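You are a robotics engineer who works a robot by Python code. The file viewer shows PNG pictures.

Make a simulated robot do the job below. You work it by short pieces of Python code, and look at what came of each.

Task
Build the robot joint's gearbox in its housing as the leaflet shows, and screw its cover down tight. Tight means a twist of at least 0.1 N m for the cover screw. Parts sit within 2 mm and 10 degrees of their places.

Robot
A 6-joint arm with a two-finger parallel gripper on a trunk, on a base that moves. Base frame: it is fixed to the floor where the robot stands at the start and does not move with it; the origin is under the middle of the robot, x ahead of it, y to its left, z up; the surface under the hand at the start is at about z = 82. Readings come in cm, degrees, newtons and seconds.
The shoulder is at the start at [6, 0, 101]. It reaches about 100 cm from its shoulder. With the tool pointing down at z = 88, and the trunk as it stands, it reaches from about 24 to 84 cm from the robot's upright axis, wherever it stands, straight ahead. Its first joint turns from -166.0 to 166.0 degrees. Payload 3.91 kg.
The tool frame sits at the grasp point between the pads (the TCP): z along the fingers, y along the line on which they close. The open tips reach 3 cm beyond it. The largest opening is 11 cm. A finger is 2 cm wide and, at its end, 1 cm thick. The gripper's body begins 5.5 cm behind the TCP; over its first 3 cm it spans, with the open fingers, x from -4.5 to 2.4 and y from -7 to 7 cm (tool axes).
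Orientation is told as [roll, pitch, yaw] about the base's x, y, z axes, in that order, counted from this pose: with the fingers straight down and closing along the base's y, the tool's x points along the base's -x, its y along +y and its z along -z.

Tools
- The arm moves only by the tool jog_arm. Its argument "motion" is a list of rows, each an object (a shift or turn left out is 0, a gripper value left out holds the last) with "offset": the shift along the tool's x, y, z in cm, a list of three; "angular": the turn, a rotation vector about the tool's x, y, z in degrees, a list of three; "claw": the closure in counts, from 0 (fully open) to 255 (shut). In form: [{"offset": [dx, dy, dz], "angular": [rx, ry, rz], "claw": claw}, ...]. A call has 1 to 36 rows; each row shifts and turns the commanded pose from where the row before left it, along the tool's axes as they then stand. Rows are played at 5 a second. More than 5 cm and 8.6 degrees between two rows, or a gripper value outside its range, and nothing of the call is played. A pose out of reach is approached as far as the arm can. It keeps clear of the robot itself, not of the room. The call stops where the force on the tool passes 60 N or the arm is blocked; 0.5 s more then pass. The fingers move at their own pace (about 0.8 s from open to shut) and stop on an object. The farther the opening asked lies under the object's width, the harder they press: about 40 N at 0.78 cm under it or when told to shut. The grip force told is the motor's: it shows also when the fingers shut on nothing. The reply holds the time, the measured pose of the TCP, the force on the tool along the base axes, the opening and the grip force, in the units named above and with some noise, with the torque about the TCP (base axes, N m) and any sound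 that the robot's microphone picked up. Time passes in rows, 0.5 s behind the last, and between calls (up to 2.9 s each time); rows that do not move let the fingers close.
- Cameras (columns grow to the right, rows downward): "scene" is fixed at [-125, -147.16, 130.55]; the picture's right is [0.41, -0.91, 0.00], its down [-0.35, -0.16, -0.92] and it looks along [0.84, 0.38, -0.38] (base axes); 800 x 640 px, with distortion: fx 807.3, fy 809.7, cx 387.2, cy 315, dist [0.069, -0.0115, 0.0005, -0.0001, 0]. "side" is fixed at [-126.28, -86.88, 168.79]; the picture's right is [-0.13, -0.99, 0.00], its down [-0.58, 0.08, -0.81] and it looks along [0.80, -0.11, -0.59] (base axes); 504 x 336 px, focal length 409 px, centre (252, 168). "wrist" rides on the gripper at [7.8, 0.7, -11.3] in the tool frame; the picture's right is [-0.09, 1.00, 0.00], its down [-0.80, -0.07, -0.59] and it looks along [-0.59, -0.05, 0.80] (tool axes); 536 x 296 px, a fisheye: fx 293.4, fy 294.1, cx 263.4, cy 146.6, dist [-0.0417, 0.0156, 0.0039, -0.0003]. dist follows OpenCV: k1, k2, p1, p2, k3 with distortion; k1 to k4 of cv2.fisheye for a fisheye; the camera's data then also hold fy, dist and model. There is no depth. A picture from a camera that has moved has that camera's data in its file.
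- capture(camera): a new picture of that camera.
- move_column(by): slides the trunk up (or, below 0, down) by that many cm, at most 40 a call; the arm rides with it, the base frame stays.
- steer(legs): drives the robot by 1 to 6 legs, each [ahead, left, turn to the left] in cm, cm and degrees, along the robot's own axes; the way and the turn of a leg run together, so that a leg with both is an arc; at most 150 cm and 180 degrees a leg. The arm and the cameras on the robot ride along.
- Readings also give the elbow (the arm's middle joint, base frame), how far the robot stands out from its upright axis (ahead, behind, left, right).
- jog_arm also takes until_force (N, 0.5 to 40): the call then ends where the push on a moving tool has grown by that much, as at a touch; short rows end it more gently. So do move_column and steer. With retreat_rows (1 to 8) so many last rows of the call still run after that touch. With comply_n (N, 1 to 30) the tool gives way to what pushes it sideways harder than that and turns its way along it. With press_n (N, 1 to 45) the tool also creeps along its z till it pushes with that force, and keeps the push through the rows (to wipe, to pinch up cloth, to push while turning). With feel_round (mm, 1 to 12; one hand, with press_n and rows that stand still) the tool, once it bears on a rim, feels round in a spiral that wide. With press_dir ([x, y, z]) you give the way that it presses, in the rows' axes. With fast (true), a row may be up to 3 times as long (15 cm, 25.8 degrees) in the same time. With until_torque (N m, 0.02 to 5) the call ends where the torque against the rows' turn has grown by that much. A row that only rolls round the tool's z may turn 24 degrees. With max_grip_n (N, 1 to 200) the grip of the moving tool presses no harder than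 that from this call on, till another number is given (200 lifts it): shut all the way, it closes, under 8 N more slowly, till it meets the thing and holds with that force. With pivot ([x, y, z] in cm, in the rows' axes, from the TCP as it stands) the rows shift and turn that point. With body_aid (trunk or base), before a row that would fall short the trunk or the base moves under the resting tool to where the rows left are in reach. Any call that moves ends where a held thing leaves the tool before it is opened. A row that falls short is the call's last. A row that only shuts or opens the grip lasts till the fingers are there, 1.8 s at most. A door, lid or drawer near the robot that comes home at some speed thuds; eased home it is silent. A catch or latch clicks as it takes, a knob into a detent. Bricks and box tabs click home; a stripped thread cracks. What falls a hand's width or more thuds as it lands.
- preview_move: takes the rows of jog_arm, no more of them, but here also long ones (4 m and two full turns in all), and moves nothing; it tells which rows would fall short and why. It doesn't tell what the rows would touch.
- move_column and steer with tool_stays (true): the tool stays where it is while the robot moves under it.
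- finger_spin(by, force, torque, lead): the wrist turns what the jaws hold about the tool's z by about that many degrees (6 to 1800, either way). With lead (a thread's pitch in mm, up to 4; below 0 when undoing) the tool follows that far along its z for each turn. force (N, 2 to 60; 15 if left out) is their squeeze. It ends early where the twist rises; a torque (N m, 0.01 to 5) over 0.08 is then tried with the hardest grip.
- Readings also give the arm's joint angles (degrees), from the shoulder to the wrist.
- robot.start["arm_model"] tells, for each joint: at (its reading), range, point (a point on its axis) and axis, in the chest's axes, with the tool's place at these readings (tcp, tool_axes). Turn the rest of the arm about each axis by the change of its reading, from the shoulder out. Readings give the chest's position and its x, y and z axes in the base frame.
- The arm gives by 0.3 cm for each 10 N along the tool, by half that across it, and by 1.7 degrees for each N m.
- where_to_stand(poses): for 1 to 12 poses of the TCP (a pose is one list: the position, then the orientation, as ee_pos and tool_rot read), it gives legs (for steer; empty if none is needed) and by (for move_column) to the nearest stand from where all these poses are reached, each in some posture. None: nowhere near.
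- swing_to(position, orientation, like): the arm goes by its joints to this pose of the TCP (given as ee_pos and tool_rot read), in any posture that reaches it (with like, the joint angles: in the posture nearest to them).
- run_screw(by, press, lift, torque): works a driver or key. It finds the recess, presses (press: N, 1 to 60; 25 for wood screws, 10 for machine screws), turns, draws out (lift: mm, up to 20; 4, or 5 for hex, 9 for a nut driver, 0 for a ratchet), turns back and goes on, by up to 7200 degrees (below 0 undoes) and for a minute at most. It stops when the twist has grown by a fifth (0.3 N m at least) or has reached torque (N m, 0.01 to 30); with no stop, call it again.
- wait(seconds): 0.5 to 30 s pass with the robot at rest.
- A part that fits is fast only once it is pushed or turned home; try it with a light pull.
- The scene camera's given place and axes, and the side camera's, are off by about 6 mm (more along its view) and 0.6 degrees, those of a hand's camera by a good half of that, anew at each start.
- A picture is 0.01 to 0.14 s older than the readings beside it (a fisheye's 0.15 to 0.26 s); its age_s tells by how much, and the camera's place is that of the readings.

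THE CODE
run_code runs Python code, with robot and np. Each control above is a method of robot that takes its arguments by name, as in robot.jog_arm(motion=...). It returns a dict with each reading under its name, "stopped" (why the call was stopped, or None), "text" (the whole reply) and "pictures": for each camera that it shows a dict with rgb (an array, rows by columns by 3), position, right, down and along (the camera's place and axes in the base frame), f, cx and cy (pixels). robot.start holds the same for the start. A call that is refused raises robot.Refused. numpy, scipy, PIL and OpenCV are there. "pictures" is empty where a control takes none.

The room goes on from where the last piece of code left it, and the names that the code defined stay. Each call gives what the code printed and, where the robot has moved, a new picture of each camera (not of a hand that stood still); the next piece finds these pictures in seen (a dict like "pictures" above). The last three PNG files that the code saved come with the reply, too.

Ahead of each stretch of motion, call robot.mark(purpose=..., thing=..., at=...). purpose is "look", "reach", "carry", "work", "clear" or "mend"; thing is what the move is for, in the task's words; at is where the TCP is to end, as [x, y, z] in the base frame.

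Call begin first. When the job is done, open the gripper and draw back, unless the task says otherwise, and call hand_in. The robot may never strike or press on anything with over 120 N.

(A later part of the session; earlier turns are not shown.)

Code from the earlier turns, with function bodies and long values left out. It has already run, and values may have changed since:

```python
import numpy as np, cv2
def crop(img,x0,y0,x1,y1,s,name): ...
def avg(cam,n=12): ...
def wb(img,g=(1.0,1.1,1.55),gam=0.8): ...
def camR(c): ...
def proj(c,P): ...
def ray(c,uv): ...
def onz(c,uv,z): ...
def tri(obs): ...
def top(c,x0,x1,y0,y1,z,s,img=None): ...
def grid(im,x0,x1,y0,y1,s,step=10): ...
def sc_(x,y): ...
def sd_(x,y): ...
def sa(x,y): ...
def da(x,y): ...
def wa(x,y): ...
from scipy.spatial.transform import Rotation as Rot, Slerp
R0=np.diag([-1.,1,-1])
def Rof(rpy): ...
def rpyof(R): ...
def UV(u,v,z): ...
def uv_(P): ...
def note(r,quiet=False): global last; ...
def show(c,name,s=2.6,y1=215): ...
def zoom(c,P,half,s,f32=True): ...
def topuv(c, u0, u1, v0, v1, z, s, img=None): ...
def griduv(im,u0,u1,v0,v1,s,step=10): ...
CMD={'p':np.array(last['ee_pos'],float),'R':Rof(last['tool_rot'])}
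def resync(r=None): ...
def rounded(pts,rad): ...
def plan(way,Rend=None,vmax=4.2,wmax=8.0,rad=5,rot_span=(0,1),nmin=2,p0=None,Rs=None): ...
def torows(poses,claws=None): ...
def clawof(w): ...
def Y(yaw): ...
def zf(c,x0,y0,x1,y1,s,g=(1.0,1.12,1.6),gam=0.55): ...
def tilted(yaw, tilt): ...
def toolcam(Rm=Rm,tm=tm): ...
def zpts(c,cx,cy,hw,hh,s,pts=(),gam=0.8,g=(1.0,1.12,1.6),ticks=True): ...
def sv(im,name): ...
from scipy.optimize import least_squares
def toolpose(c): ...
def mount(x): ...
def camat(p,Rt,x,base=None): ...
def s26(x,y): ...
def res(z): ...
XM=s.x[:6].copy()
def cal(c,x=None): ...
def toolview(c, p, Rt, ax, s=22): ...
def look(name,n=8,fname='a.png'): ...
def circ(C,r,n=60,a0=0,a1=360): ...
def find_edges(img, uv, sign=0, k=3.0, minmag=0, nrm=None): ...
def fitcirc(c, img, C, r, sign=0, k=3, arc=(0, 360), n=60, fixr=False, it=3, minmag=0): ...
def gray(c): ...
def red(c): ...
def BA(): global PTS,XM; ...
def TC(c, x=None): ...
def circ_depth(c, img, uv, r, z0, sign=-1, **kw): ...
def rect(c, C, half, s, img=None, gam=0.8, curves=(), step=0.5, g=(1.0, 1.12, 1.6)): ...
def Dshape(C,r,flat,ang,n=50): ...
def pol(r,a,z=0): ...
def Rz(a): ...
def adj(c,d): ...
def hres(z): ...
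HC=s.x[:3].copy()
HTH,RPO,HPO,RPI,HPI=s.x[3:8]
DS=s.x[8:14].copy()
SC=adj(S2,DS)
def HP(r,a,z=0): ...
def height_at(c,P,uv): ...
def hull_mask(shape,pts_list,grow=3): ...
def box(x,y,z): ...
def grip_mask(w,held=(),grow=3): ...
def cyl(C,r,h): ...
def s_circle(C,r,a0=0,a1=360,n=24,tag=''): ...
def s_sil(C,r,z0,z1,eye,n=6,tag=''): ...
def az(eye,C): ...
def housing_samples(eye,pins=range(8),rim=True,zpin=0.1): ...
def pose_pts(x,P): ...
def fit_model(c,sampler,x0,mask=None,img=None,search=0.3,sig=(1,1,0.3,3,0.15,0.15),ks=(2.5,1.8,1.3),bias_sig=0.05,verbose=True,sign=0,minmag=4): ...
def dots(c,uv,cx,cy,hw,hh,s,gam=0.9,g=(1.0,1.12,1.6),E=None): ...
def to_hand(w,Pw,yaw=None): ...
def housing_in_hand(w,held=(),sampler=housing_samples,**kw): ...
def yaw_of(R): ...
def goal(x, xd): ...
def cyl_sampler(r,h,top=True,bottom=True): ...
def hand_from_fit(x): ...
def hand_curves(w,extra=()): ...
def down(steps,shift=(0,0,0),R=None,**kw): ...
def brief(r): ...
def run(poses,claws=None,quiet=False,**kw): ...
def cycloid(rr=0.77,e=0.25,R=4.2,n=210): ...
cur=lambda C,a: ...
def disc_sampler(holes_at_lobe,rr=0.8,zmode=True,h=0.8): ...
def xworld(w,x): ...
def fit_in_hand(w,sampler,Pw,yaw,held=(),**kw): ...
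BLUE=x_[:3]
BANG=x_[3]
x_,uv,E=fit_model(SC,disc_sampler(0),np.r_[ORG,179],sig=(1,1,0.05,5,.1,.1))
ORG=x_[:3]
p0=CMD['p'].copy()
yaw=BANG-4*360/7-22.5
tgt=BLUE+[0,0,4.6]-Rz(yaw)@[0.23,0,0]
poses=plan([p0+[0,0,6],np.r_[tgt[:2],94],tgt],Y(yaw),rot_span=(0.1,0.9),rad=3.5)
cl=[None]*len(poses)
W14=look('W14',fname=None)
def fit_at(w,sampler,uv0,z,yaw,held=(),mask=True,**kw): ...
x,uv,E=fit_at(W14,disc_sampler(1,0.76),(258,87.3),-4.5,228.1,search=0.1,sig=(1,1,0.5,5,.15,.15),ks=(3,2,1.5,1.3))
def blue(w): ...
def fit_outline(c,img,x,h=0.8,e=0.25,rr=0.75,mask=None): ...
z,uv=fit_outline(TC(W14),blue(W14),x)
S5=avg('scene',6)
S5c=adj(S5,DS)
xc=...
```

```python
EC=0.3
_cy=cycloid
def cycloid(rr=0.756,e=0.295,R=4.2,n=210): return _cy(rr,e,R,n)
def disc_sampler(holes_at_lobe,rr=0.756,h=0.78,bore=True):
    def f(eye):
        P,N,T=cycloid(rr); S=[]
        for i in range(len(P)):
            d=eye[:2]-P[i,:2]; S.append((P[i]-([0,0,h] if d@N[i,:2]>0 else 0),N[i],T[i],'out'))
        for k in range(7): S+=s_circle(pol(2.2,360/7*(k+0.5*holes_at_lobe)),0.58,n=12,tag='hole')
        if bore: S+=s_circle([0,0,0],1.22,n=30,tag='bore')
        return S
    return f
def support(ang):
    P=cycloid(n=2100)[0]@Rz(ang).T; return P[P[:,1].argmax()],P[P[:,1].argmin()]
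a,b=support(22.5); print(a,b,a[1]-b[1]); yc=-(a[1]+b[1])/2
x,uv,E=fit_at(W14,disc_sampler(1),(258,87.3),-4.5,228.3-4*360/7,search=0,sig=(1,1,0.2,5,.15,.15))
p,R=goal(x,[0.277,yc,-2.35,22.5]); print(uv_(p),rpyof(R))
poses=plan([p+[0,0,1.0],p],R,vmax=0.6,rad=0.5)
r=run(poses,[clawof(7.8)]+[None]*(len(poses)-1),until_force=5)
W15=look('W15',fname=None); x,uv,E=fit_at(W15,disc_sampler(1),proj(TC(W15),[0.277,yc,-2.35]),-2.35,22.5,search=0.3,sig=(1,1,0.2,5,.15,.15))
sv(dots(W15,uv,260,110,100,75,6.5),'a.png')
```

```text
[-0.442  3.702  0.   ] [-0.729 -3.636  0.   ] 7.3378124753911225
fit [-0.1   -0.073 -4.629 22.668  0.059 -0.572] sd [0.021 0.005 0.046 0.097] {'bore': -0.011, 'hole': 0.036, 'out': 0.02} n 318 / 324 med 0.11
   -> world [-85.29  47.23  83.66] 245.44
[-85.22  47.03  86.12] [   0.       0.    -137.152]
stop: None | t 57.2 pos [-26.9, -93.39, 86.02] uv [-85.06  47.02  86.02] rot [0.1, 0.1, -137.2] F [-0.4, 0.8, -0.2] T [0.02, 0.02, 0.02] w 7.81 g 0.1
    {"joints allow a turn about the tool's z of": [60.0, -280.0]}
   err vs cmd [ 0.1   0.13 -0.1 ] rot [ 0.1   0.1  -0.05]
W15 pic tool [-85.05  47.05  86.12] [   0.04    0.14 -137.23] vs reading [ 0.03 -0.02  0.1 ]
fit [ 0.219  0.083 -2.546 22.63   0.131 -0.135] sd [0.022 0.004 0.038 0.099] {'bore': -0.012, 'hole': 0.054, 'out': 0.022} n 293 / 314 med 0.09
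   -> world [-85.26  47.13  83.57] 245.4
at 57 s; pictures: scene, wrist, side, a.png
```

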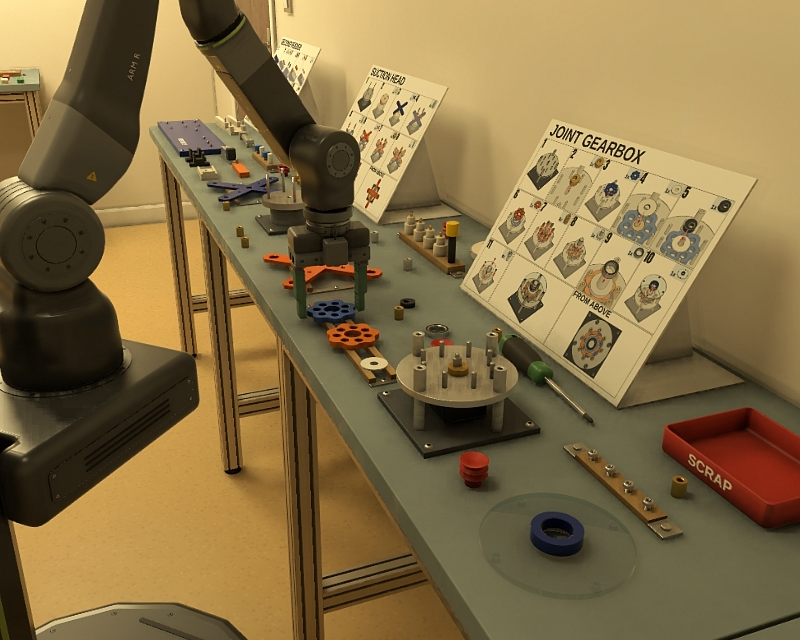

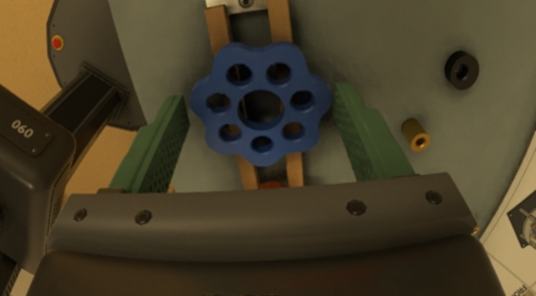

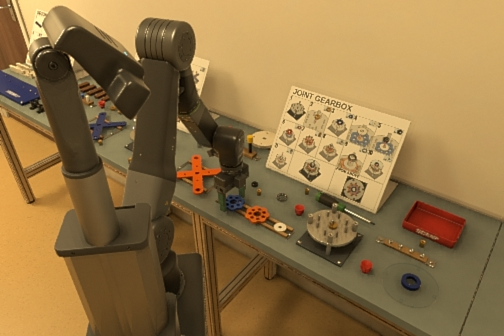

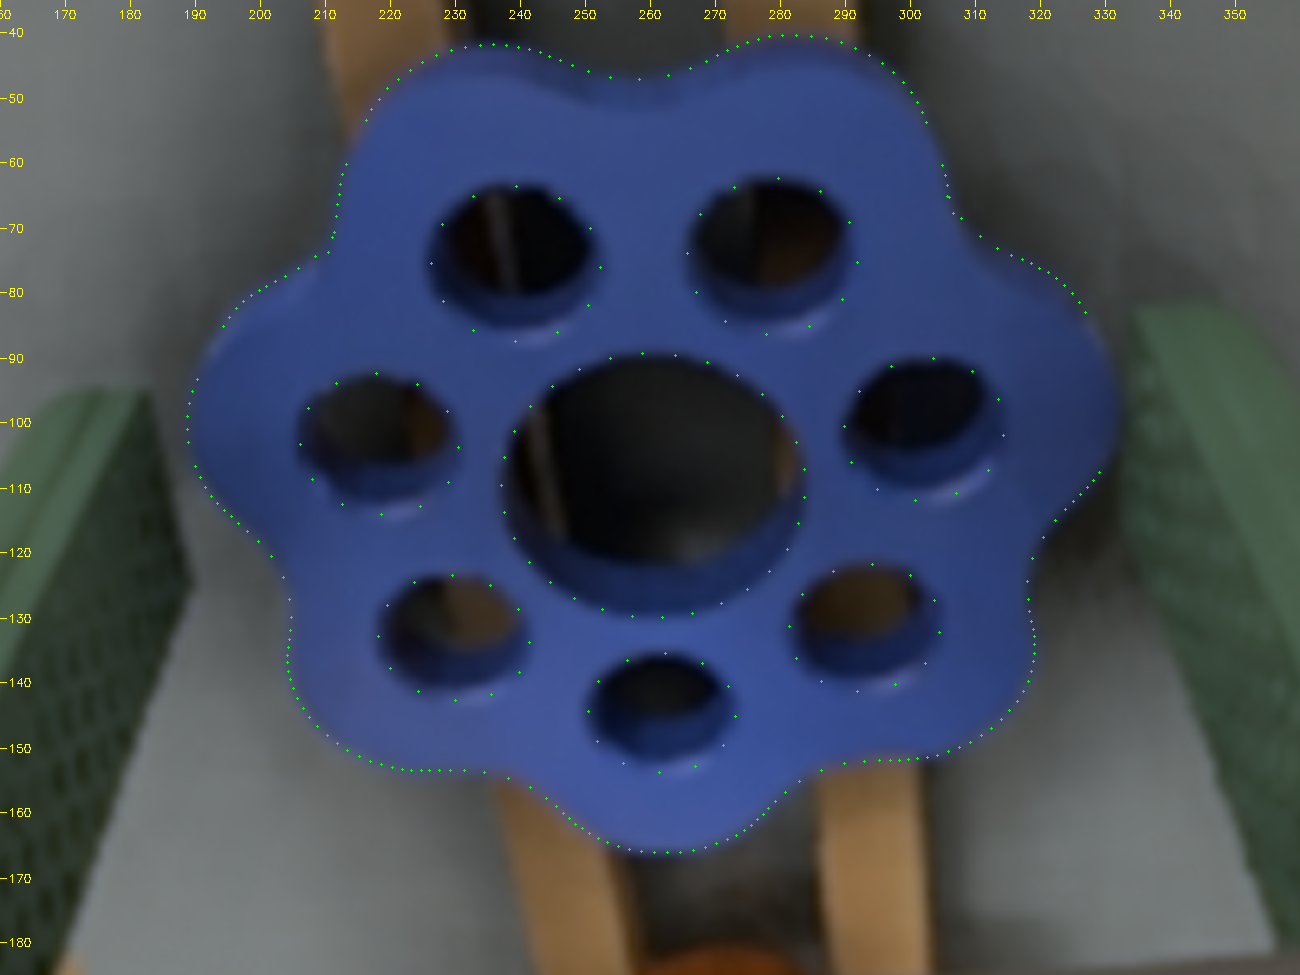

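```python
p,R=goal(x,[0.30,yc,-2.45,22.5])
r=run([(p,R),(p,R),(p,R)],[None,None,255],max_grip_n=35)
W16=look('W16',fname=None); x,uv,E=fit_at(W16,disc_sampler(1),proj(TC(W16),[0.277,yc,-2.45]),-2.45,22.5,search=0.3,sig=(1,1,0.2,5,.15,.15))
sv(dots(W16,uv,260,110,100,75,6.5),'a.png')
S5=avg('scene',4); S5c=adj(S5,DS)
def hand_from(x,Pw,yaww):
    Q=Rot.from_rotvec([x[4],x[5],0],degrees=True).as_matrix()@Rz(x[3]); Hw=Rz(yaww)@Q.T
    return Pw-Hw@x[:3],Hw
xb,_,_=fit_model(S5c,disc_sampler(1),np.r_[BLUE,BANG+3*360/7],sig=(1,1,0.01,5,.01,.01),search=0.1)
p_,Hw=hand_from(x,xb[:3],xb[3]); sv(zpts(S5,331,303,42,26,16,[proj(S5c,c_@Hw.T+p_) for c_ in hand_curves(W16)],gam=0.7),'b.png')
```

```text
stop: None | t 58.6 pos [-26.8, -93.48, 85.87] uv [-85.05  47.15  85.87] rot [-0.2, 0.1, -136.8] F [0.0, -0.4, 0.0] T [0.04, 0.01, 0.01] w 7.27 g 30.2
    {'mean force': [-0.01, 0.09, 0.04], "joints allow a turn about the tool's z of": [60.0, -280.0]}
   err vs cmd [ 0.07  0.07 -0.15] rot [-0.2   0.1   0.22]
W16 pic tool [-85.08  47.22  85.95] [  -0.23    0.08 -136.91] vs reading [ 0.03 -0.07  0.08]
fit [ 0.24  -0.03  -2.11  22.265  0.279 -0.01 ] sd [0.019 0.004 0.033 0.088] {'bore': -0.016, 'hole': 0.064, 'out': 0.003} n 256 / 293 med 0.09
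   -> world [-85.32  47.18  83.84] 245.36
scene noise 0.60969865
fit [-27.247 -93.962  83.799 245.317   0.      0.001] sd [0.024 0.016 0.01  0.286] {'bore': -0.048, 'hole': -0.013, 'out': -0.01} n 289 / 324 med 0.14
at 59 s; pictures: scene, wrist, side, a.png, b.png
```

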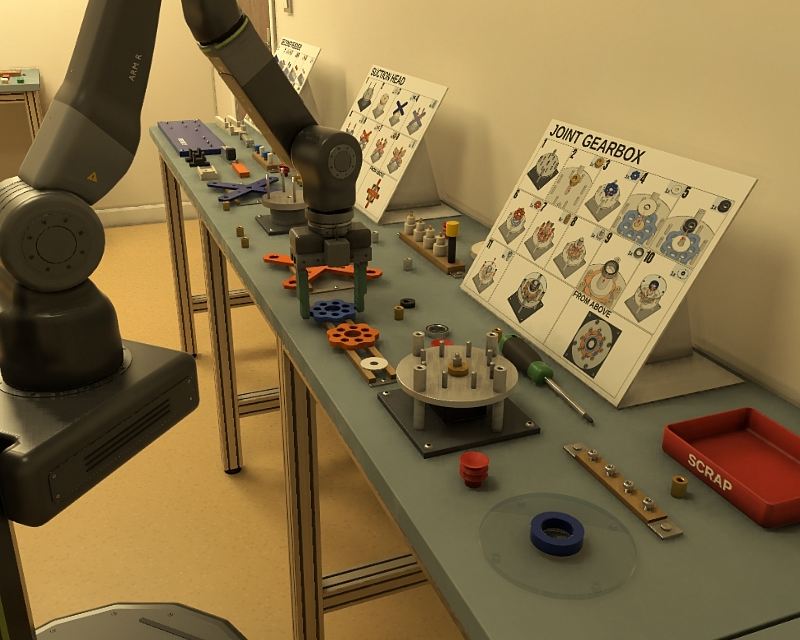

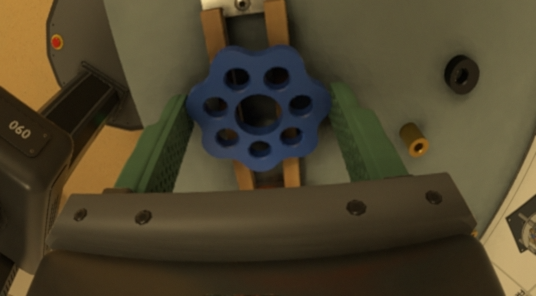

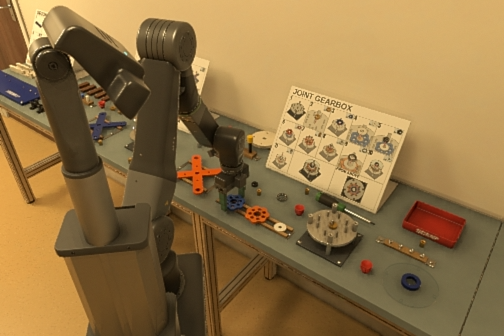

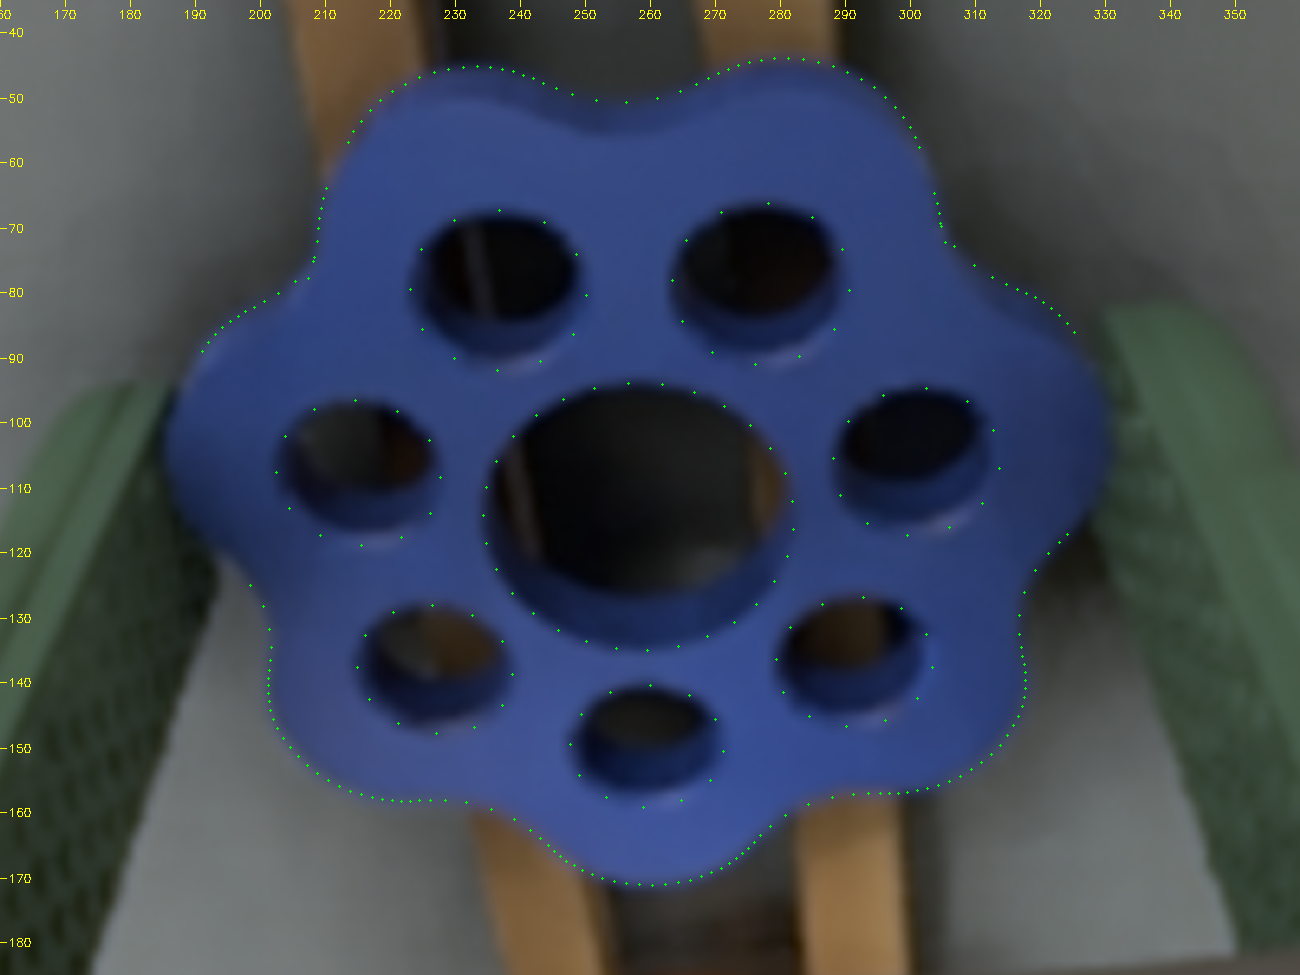

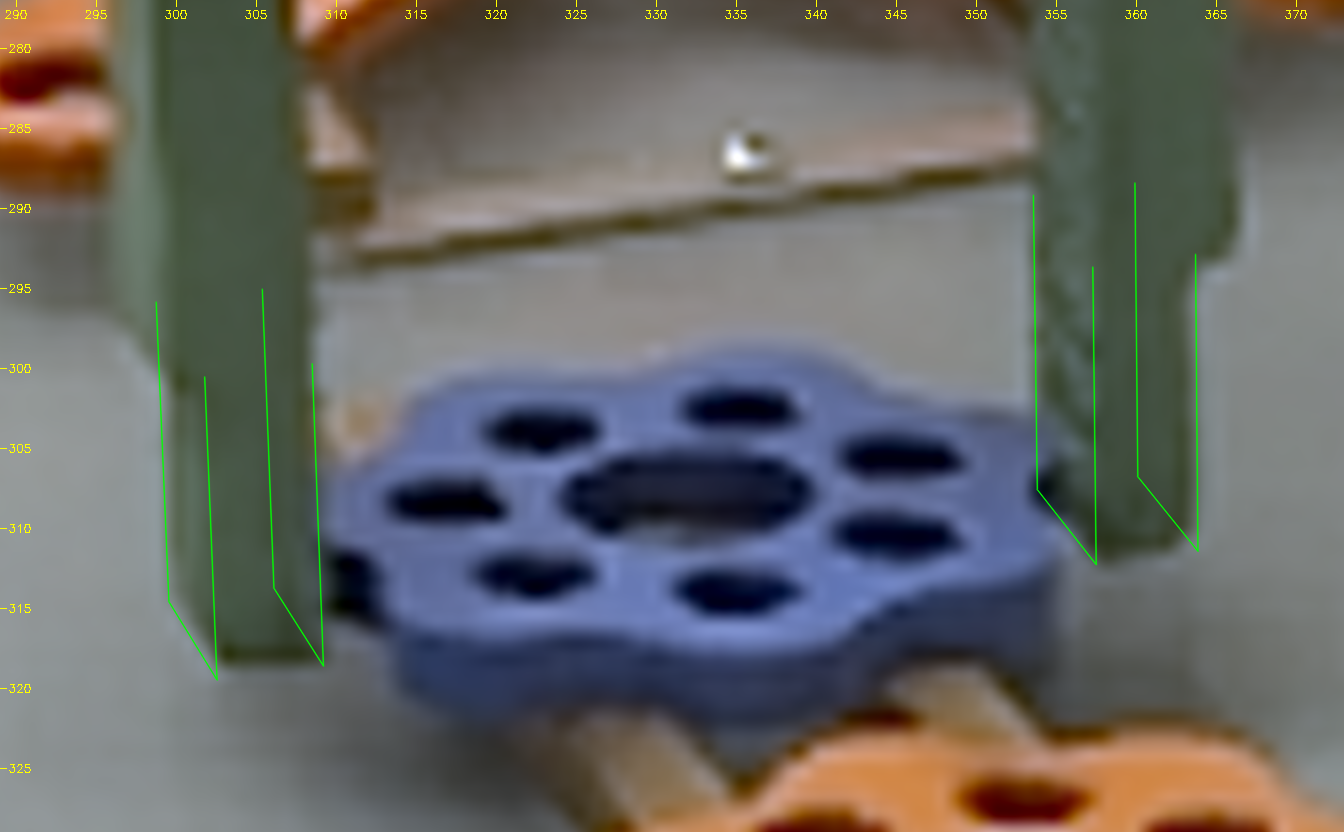

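```python
xs,uv,E=fit_model(SC,housing_samples,np.r_[HC,HTH],search=0,sig=(.3,.3,.3,1,.3,.3)); print('scene housing',xs[:3]-HC,xs[3]-HTH)
# move the scene camera so that the edge fit agrees with the housing frame
Q=Rot.from_rotvec([xs[4],xs[5],0],degrees=True).as_matrix()@Rz(xs[3]); Qc=Rz(HTH)@Q.T
SCP={'position':HC+Qc@(SC['position']-xs[:3]),**{k:Qc@SC[k] for k in ('right','down','along')}}
def scene(n=4):
    L=[robot.capture(camera='scene')['pictures']['scene'] for i in range(n)]; q=dict(L[0]); q['f32']=np.mean([p['rgb'].astype(np.float32) for p in L],0); q['rgb']=q['f32'].astype(np.uint8); q.update(SCP); return q
SC=dict(SC); SC.update(SCP)
def wcam(w,x):   # wrist camera in the world, from the housing fit
    p,Hw=hand_from_fit(x); return camat(p,Hw@R0,XM,w)
def inH(P): return (np.array(P)-HC)@Rz(HTH)
def want(xpart,Ph,angh):
    # housing pose in the hand frame at which the held part (xpart) stands at Ph, angh in the housing frame
    a=xpart[3]-angh; return np.r_[np.array(xpart[:3])-Rz(a)@np.array(Ph),a]
def world_goal(xd):
    yaw=HTH-xd[3]; yaw=(yaw+250)%360-250; return HC-Rz(yaw)@xd[:3],Y(yaw)
XD=x.copy()
p,R=world_goal(want(XD,[EC,0,0.8+2.7],0)); print(uv_(p),rpyof(R))
robot.mark(purpose='carry',thing='blue disc',at=list(p-[0,0,2.7]))
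p0=CMD['p'].copy(); poses=plan([np.r_[p0[:2],96],np.r_[p[:2],96.5],p],R,rot_span=(0.15,0.85),rad=4)
print(len(poses),robot.preview_move(motion=torows(poses))['text'])
r=run(poses)
W17=look('W17',fname=None); XD,uvd,E=fit_at(W17,disc_sampler(1),proj(TC(W17),XD[:3]),XD[2],XD[3],search=0.1,sig=(1,1,0.2,5,.5,.5))
held=[cyl(XD[:3]-[0,0,0.8],3.7,0.8)]
x,uv,E=housing_in_hand(W17,held); sv(dots(W17,np.vstack([uv,uvd]),262,100,140,100,5),'a.png')
S6=scene(); sv(zpts(S6,457,355,66,44,10),'b.png')
```

```text
fit [ -45.79  -119.999   87.605  225.38    -0.094    0.117] sd [0.088 0.03  0.047 0.063] {'pin': -0.012, 'post': -0.013, 'rim': 0.005} n 318 / 360 med 0.17
scene housing [ 0.125  0.037 -0.087] -0.06577525275520202
[-117.43   52.53   93.3 ] [   0.       0.    -156.819]
14 every row is in reach
stop: None | t 61.9 pos [-45.81, -120.14, 93.09] uv [-117.34   52.56   93.09] rot [-0.1, 0.1, -156.4] F [0.8, 0.0, -0.6] T [-0.01, 0.0, -0.03] w 7.27 g 30.7
    {"joints allow a turn about the tool's z of": [80.0, -250.0]}
   err vs cmd [ 0.08  0.04 -0.21] rot [-0.1   0.1   0.42]
W17 pic tool [-117.2    52.74   93.2 ] [  -0.17    0.04 -156.52] vs reading [ 0.23 -0.02  0.11]
fit [ 0.362 -0.046 -2.36  22.193  0.111 -0.574] sd [0.028 0.005 0.049 0.091] {'bore': 0.01, 'hole': 0.01, 'out': 0.039} n 270 / 294 med 0.14
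   -> world [-117.51   52.56   90.84] 225.68
fit [ -0.022  -0.223  -5.5   381.959   0.339   0.006] sd [0.005 0.003 0.01  0.045] {'pin': -0.019, 'post': 0.0, 'rim': -0.028} n 175 / 198 med 0.15
   predicted [  0.26  -0.23  -5.51 381.96   0.17  -0.04] -> world [-117.09   52.52   87.7 ] 225.44
at 62 s; pictures: scene, wrist, side, a.png, b.png
```

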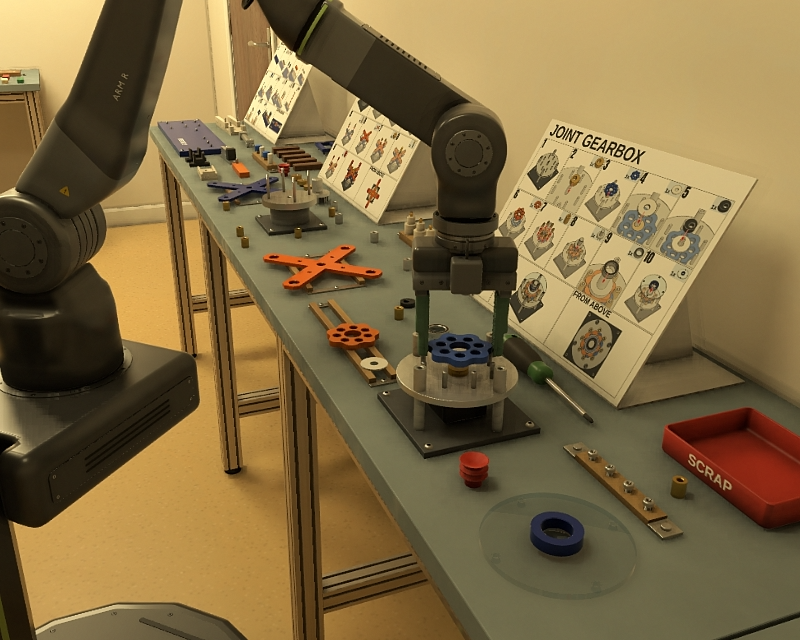

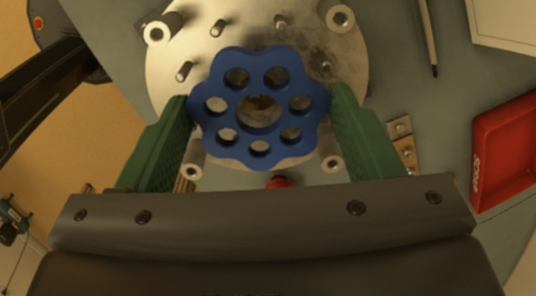

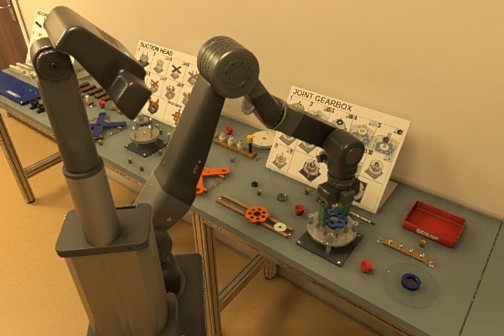

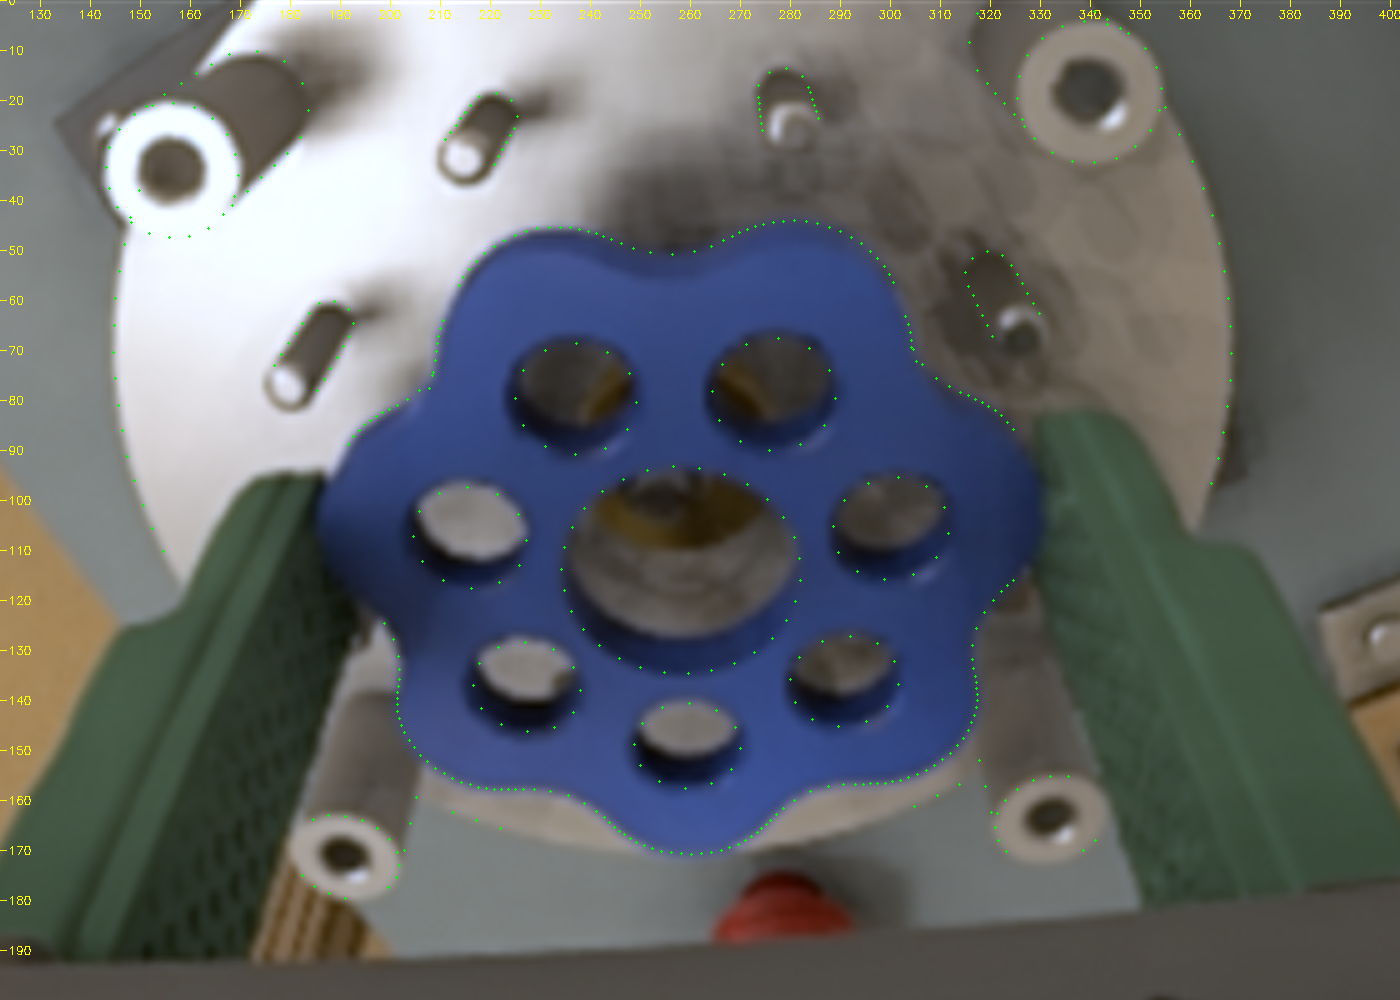

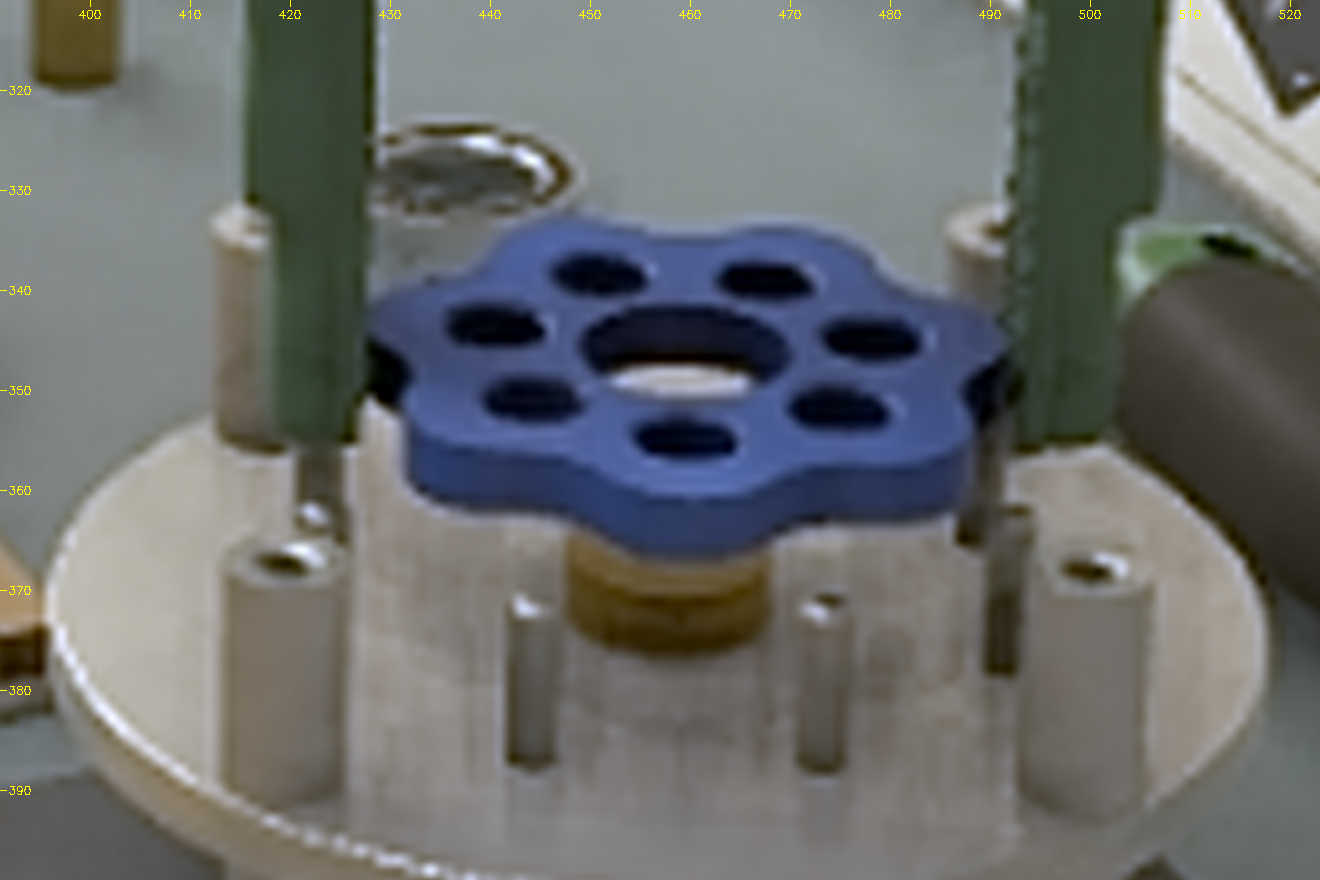

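```python
def wrap(a,m=360): return (a+m/2)%m-m/2
def both(w,xh,xpart,S,sampler,**kw):
    cw=wcam(w,xh); p,Hw=hand_from_fit(xh); Pw=p+Hw@xpart[:3]; yaww=HTH+xpart[3]-xh[3]
    xs,uvs,E=fit_model(S,sampler,np.r_[Pw,yaww],search=0.2,sig=(1,1,0.05,3,.3,.3),**kw)
    P,e=tri([(cw,proj(cw,Pw)),(S,proj(S,xs[:3]))])
    print('   wrist only',inH(Pw),wrap(yaww-HTH).round(2),'| both',inH(P),'scene angle',wrap(xs[3]-HTH).round(2),'err px',e)
    return np.r_[Hw.T@(P-p),xpart[3:]],uvs
XD2,uvs=both(W17,x,XD,S6,disc_sampler(1)); print('disc in hand',XD2)
sv(dots(S6,uvs,459,350,36,22,18),'b.png')
```

```text
fit [ -45.728 -120.216   90.83  -134.25     0.204   -0.006] sd [0.097 0.033 0.049 0.211] {'bore': -0.012, 'hole': -0.012, 'out': 0.02} n 314 / 324 med 0.1
   wrist only [0.429 0.039 3.139] 0.23 | both [0.332 0.09  3.322] scene angle 0.3 err px [array([-0., -0.]), array([ 0., -0.])]
disc in hand [ 0.253 -0.036 -2.177 22.193  0.111 -0.574]
at 62 s; pictures: b.png
```

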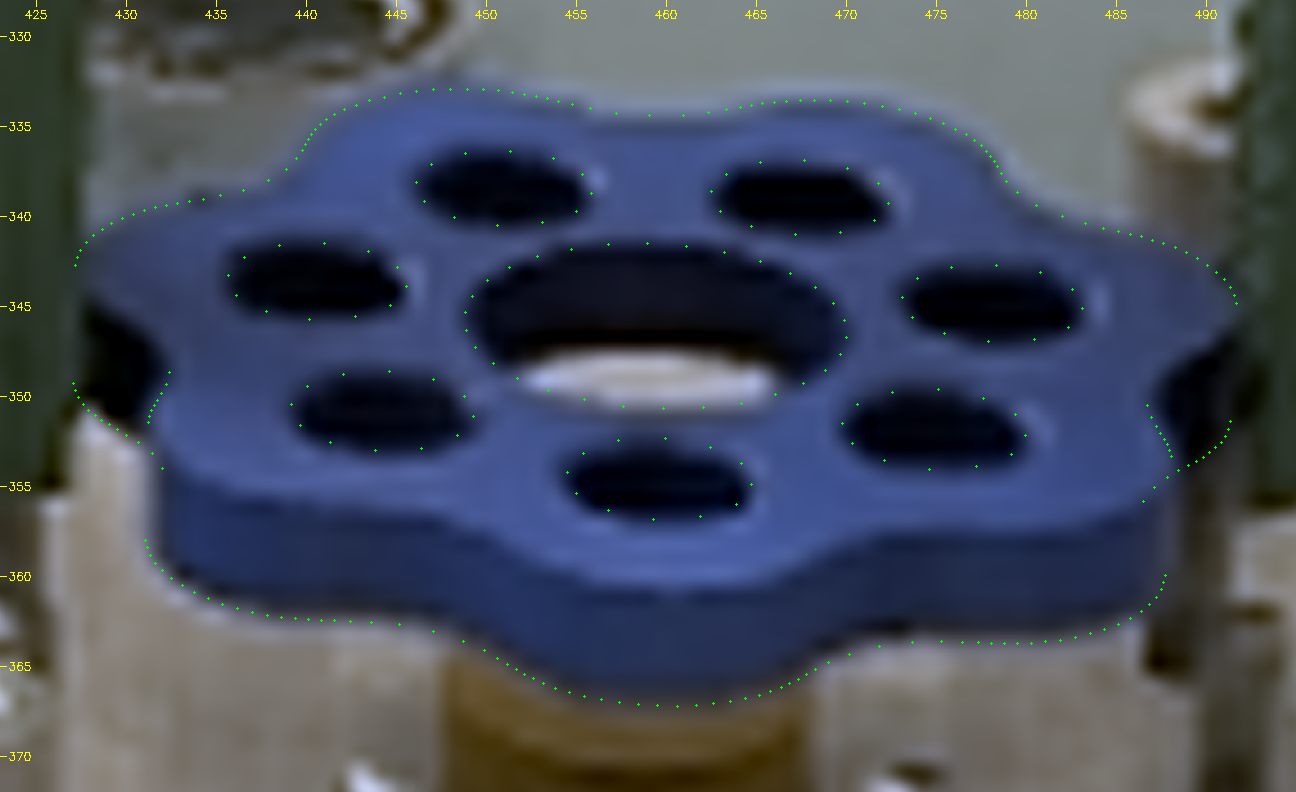

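```python
XD=XD2.copy(); x[3]=wrap(x[3])
p,R=goal(x,want(XD,[EC,0,0.8+1.1],0))
r=down([0.1,0.4,0.45,0.3,CMD['p'][2]-p[2]-1.25],shift=np.r_[(p-CMD['p'])[:2],0],R=R,until_force=4)
W18=look('W18',fname=None); x,uv,E=housing_in_hand(W18,held); x[3]=wrap(x[3])
xd,uvd,E=fit_at(W18,disc_sampler(1),proj(TC(W18),XD[:3]),XD[2],XD[3],search=0,sig=(1,1,0.02,5,.5,.5))
S6=scene(); XD,uvs=both(W18,x,xd,S6,disc_sampler(1)); print(XD)
```

```text
stop: None | t 63.3 pos [-45.94, -120.14, 91.84] uv [-117.44   52.47   91.84] rot [0.1, -0.1, -157.0] F [0.4, 0.2, -0.8] T [0.0, -0.01, -0.01] w 7.27 g 30.4
    {"joints allow a turn about the tool's z of": [80.0, -250.0]}
   err vs cmd [-0.02 -0.02 -0.04] rot [ 0.1  -0.1   0.05]
W18 pic tool [-117.43   52.57   91.84] [   0.23    0.09 -157.13] vs reading [ 0.08 -0.07  0.  ]
fit [ -0.005  -0.181  -4.162 382.521  -0.1    -0.005] sd [0.005 0.003 0.011 0.047] {'pin': -0.018, 'post': -0.002, 'rim': -0.032} n 150 / 184 med 0.15
   predicted [ -0.02  -0.2   -4.15 382.58  -0.23  -0.09] -> world [-117.36   52.42   87.68] 225.39
fit [ 0.274 -0.031 -2.182 22.133 -0.086 -0.169] sd [0.012 0.004 0.02  0.086] {'bore': -0.011, 'hole': -0.021, 'out': 0.003} n 252 / 293 med 0.11
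   -> world [-117.68   52.45   89.66] 225.0
fit [ -46.222 -120.291   89.658  225.398   -0.151   -0.022] sd [0.104 0.035 0.055 0.2  ] {'bore': -0.029, 'hole': 0.009, 'out': -0.002} n 309 / 324 med 0.17
   wrist only [0.313 0.029 1.98 ] -0.39 | both [0.333 0.005 1.932] scene angle -0.05 err px [array([-0.2,  0. ]), array([ 0.1, -0. ])]
[ 0.301 -0.046 -2.23  22.133 -0.086 -0.169]
at 63 s; pictures: scene, wrist, side
```

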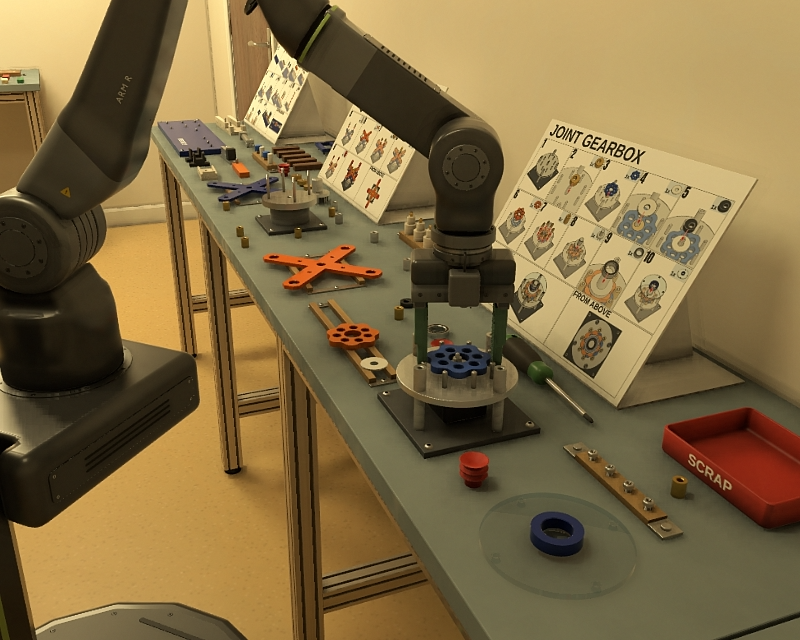

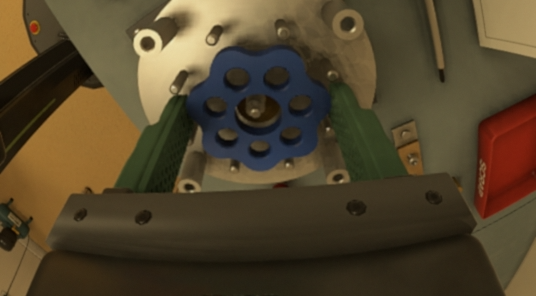

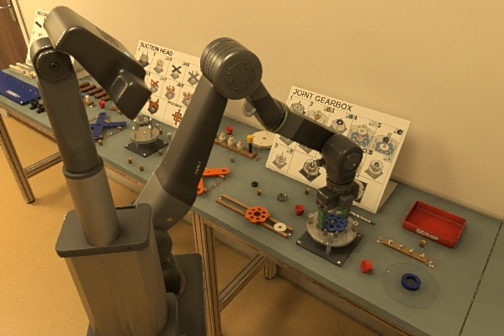

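```python
R=Y(yaw_of(CMD['R'])+0.15)
r=down([0.2,0.15,0.15,0.2,0.2,0.15,0.12,0.12,0.12],R=R,until_force=5)
W19=look('W19',fname=None); x,uv,E=housing_in_hand(W19,held); x[3]=wrap(x[3])
xd,uvd,E=fit_at(W19,disc_sampler(1,bore=False),proj(TC(W19),XD[:3]),XD[2],XD[3],search=0,sig=(1,1,0.02,5,.5,.5))
S6=scene(); XD,uvs=both(W19,x,xd,S6,disc_sampler(1,bore=False)); print(XD)
sv(dots(W19,uvd,262,105,110,85,6),'a.png')
```

```text
stop: stopped in row 5: the force on the tool changed by as much as was asked; the commanded pose now lies on the row's line, as far along as the tool got | t 64.8 pos [-45.91, -120.16, 91.45] uv [-117.43   52.5    91.45] rot [0.1, -0.1, -157.0] F [-1.8, -0.5, 1.8] T [-0.01, 0.03, -0.01] w 7.27 g 30.4
    {"joints allow a turn about the tool's z of": [80.0, -250.0], 'stopped in row 5': "the force on the tool changed by as much as was asked; the commanded pose now lies on the row's line, as far along as the tool got"}
W19 pic tool [-117.38   52.52   91.54] [   0.15   -0.01 -157.  ] vs reading [0.05 0.03 0.09]
fit [ -0.12   -0.196  -3.747 382.522  -0.065  -0.035] sd [0.005 0.003 0.012 0.047] {'pin': -0.016, 'post': -0.001, 'rim': -0.032} n 148 / 177 med 0.13
   predicted [  0.01  -0.12  -3.85 382.44  -0.15   0.01] -> world [-117.2    52.39   87.79] 225.52
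fit [ 0.269 -0.027 -2.171 22.185 -0.054 -0.139] sd [0.022 0.005 0.04  0.084] {'hole': 0.089, 'out': 0.001} n 221 / 263 med 0.1
   -> world [-117.62   52.4    89.37] 225.19
fit [ -46.121 -120.289   89.255  225.412   -0.176   -0.129] sd [0.103 0.035 0.054 0.219] {'hole': -0.002, 'out': 0.006} n 282 / 294 med 0.15
   wrist only [0.424 0.005 1.576] -0.34 | both [0.402 0.003 1.608] scene angle -0.03 err px [array([-0.2,  0. ]), array([ 0.1, -0. ])]
[ 0.25  -0.037 -2.139 22.185 -0.054 -0.139]
at 65 s; pictures: scene, wrist, side, a.png
```

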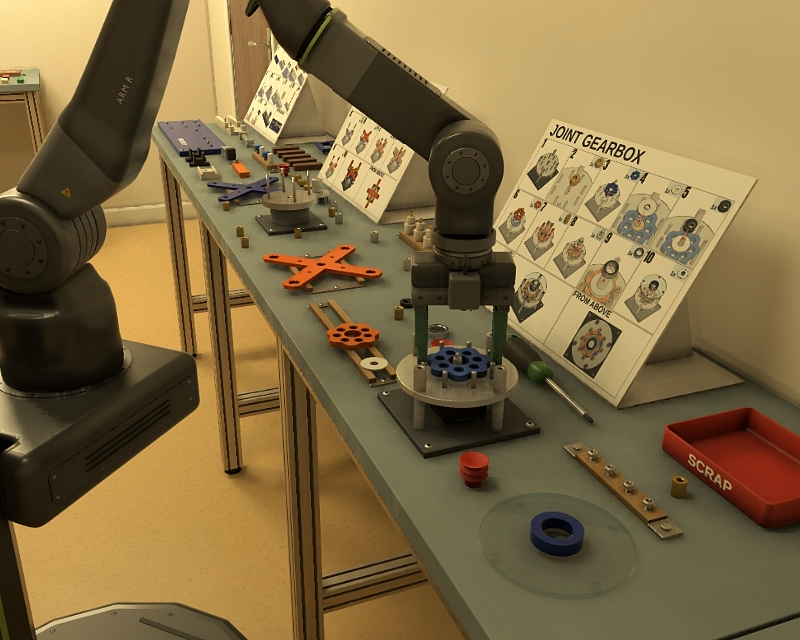

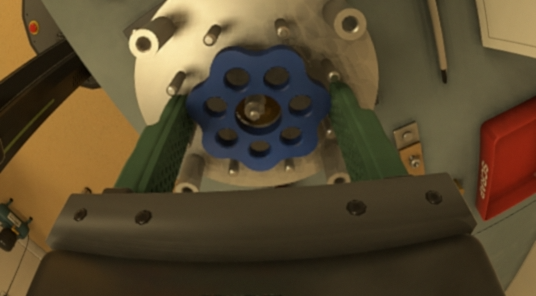

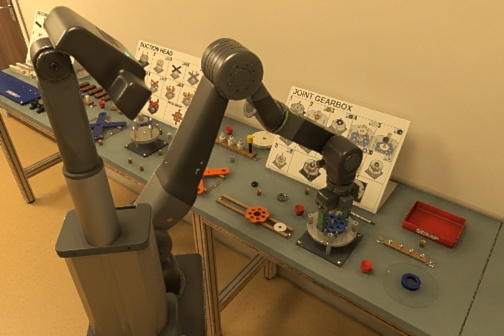

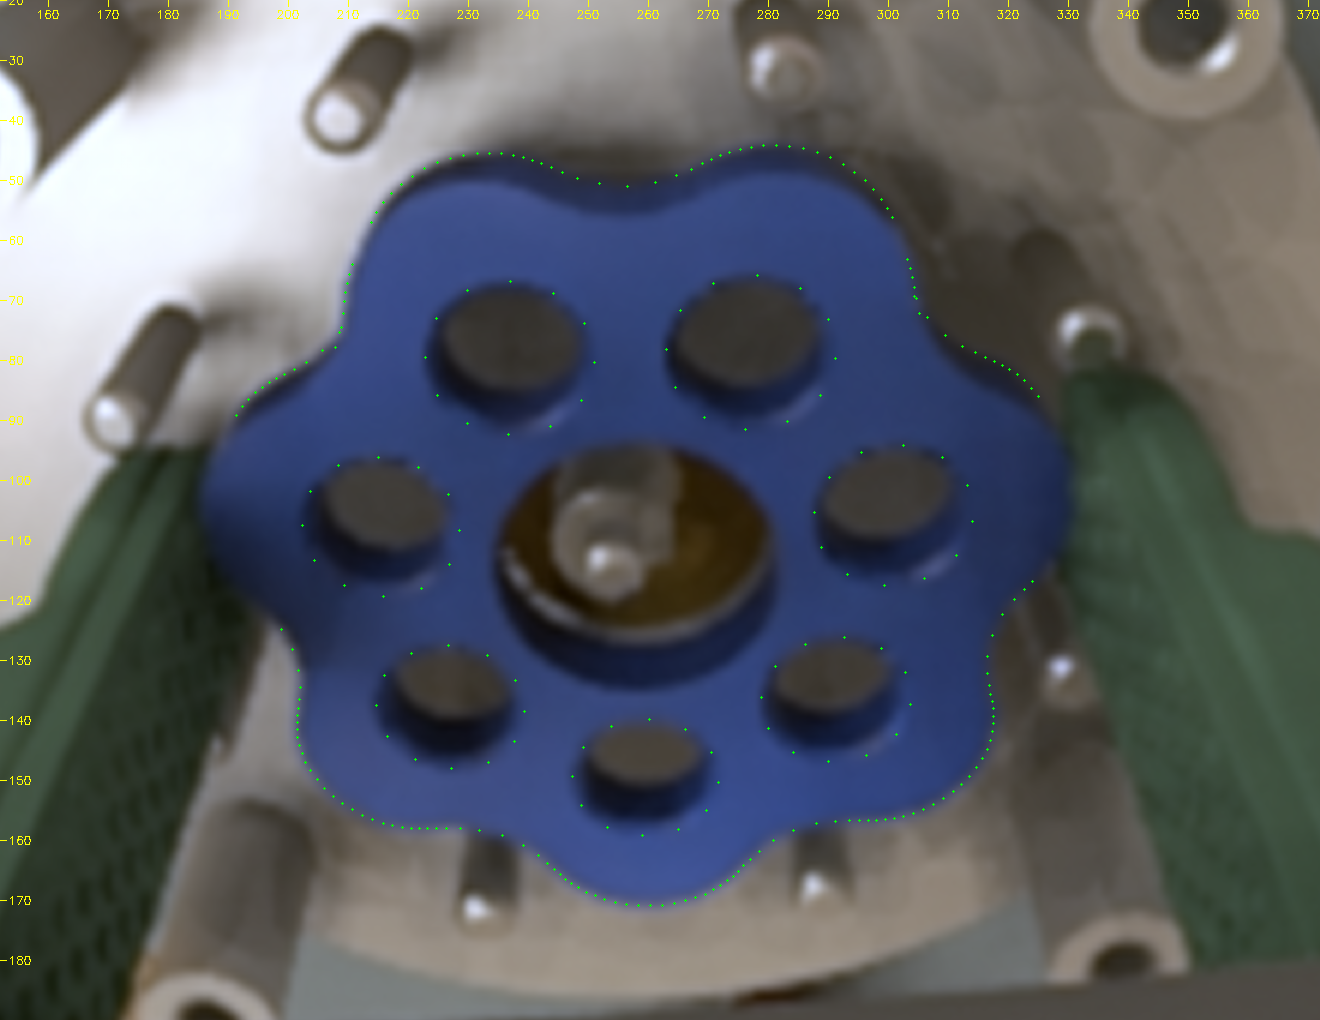

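```python
def slide(dH,n,hold,**kw):
    p0=CMD['p'].copy(); d=Rz(HTH)@np.r_[dH,0]
    return run([(p0+d*min(i,n)/n,CMD['R']) for i in range(1,n+hold+1)],**kw)
robot.mark(purpose='work',thing='blue disc',at=list(CMD['p']-[0,0,0.8]))
r=slide([-0.13,0],4,6,press_n=4)
def check_disc(name,lobe,bore=False):
    global x,XD
    w=look(name,fname=None); x,uv,E=housing_in_hand(w,held,verbose=False); x[3]=wrap(x[3]); print('   housing',x)
    xd,uvd,E=fit_at(w,disc_sampler(lobe,bore=bore),proj(TC(w),XD[:3]),XD[2],XD[3],search=0.1,sig=(1,1,0.02,5,.5,.5),verbose=False)
    XD,uvs=both(w,x,xd,scene(),disc_sampler(lobe,bore=bore),verbose=False); print('   disc',XD)
    sv(dots(w,uvd,262,105,110,85,6),'a.png'); return w
W20=check_disc('W20',1)
```

```text
stop: None | t 67.2 pos [-45.83, -120.07, 90.82] uv [-117.31   52.5    90.82] rot [0.2, -0.2, -157.0] F [-1.1, -1.1, 0.1] T [-0.04, 0.02, 0.01] w 7.27 g 31.0
    {'mean force': [-1.08, -0.49, 0.13], "joints allow a turn about the tool's z of": [80.0, -250.0]}
W20 pic tool [-117.18   52.67   90.95] [   0.19   -0.07 -157.  ] vs reading [ 0.22 -0.03  0.13]
   predicted [  0.25  -0.19  -3.26 382.44  -0.19   0.07] -> world [-117.19   52.54   87.74] 225.49
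   housing [ 0.057 -0.132 -3.211 22.483 -0.097  0.001]
   -> world [-117.41   52.56   88.81] 225.13
   wrist only [0.223 0.02  1.072] -0.36 | both [ 0.251 -0.002  1.014] scene angle -0.0 err px [array([-0.1,  0. ]), array([ 0., -0.])]
   disc [ 0.29  -0.036 -2.197 22.122  0.047  0.032]
at 67 s; pictures: scene, wrist, side, a.png
```

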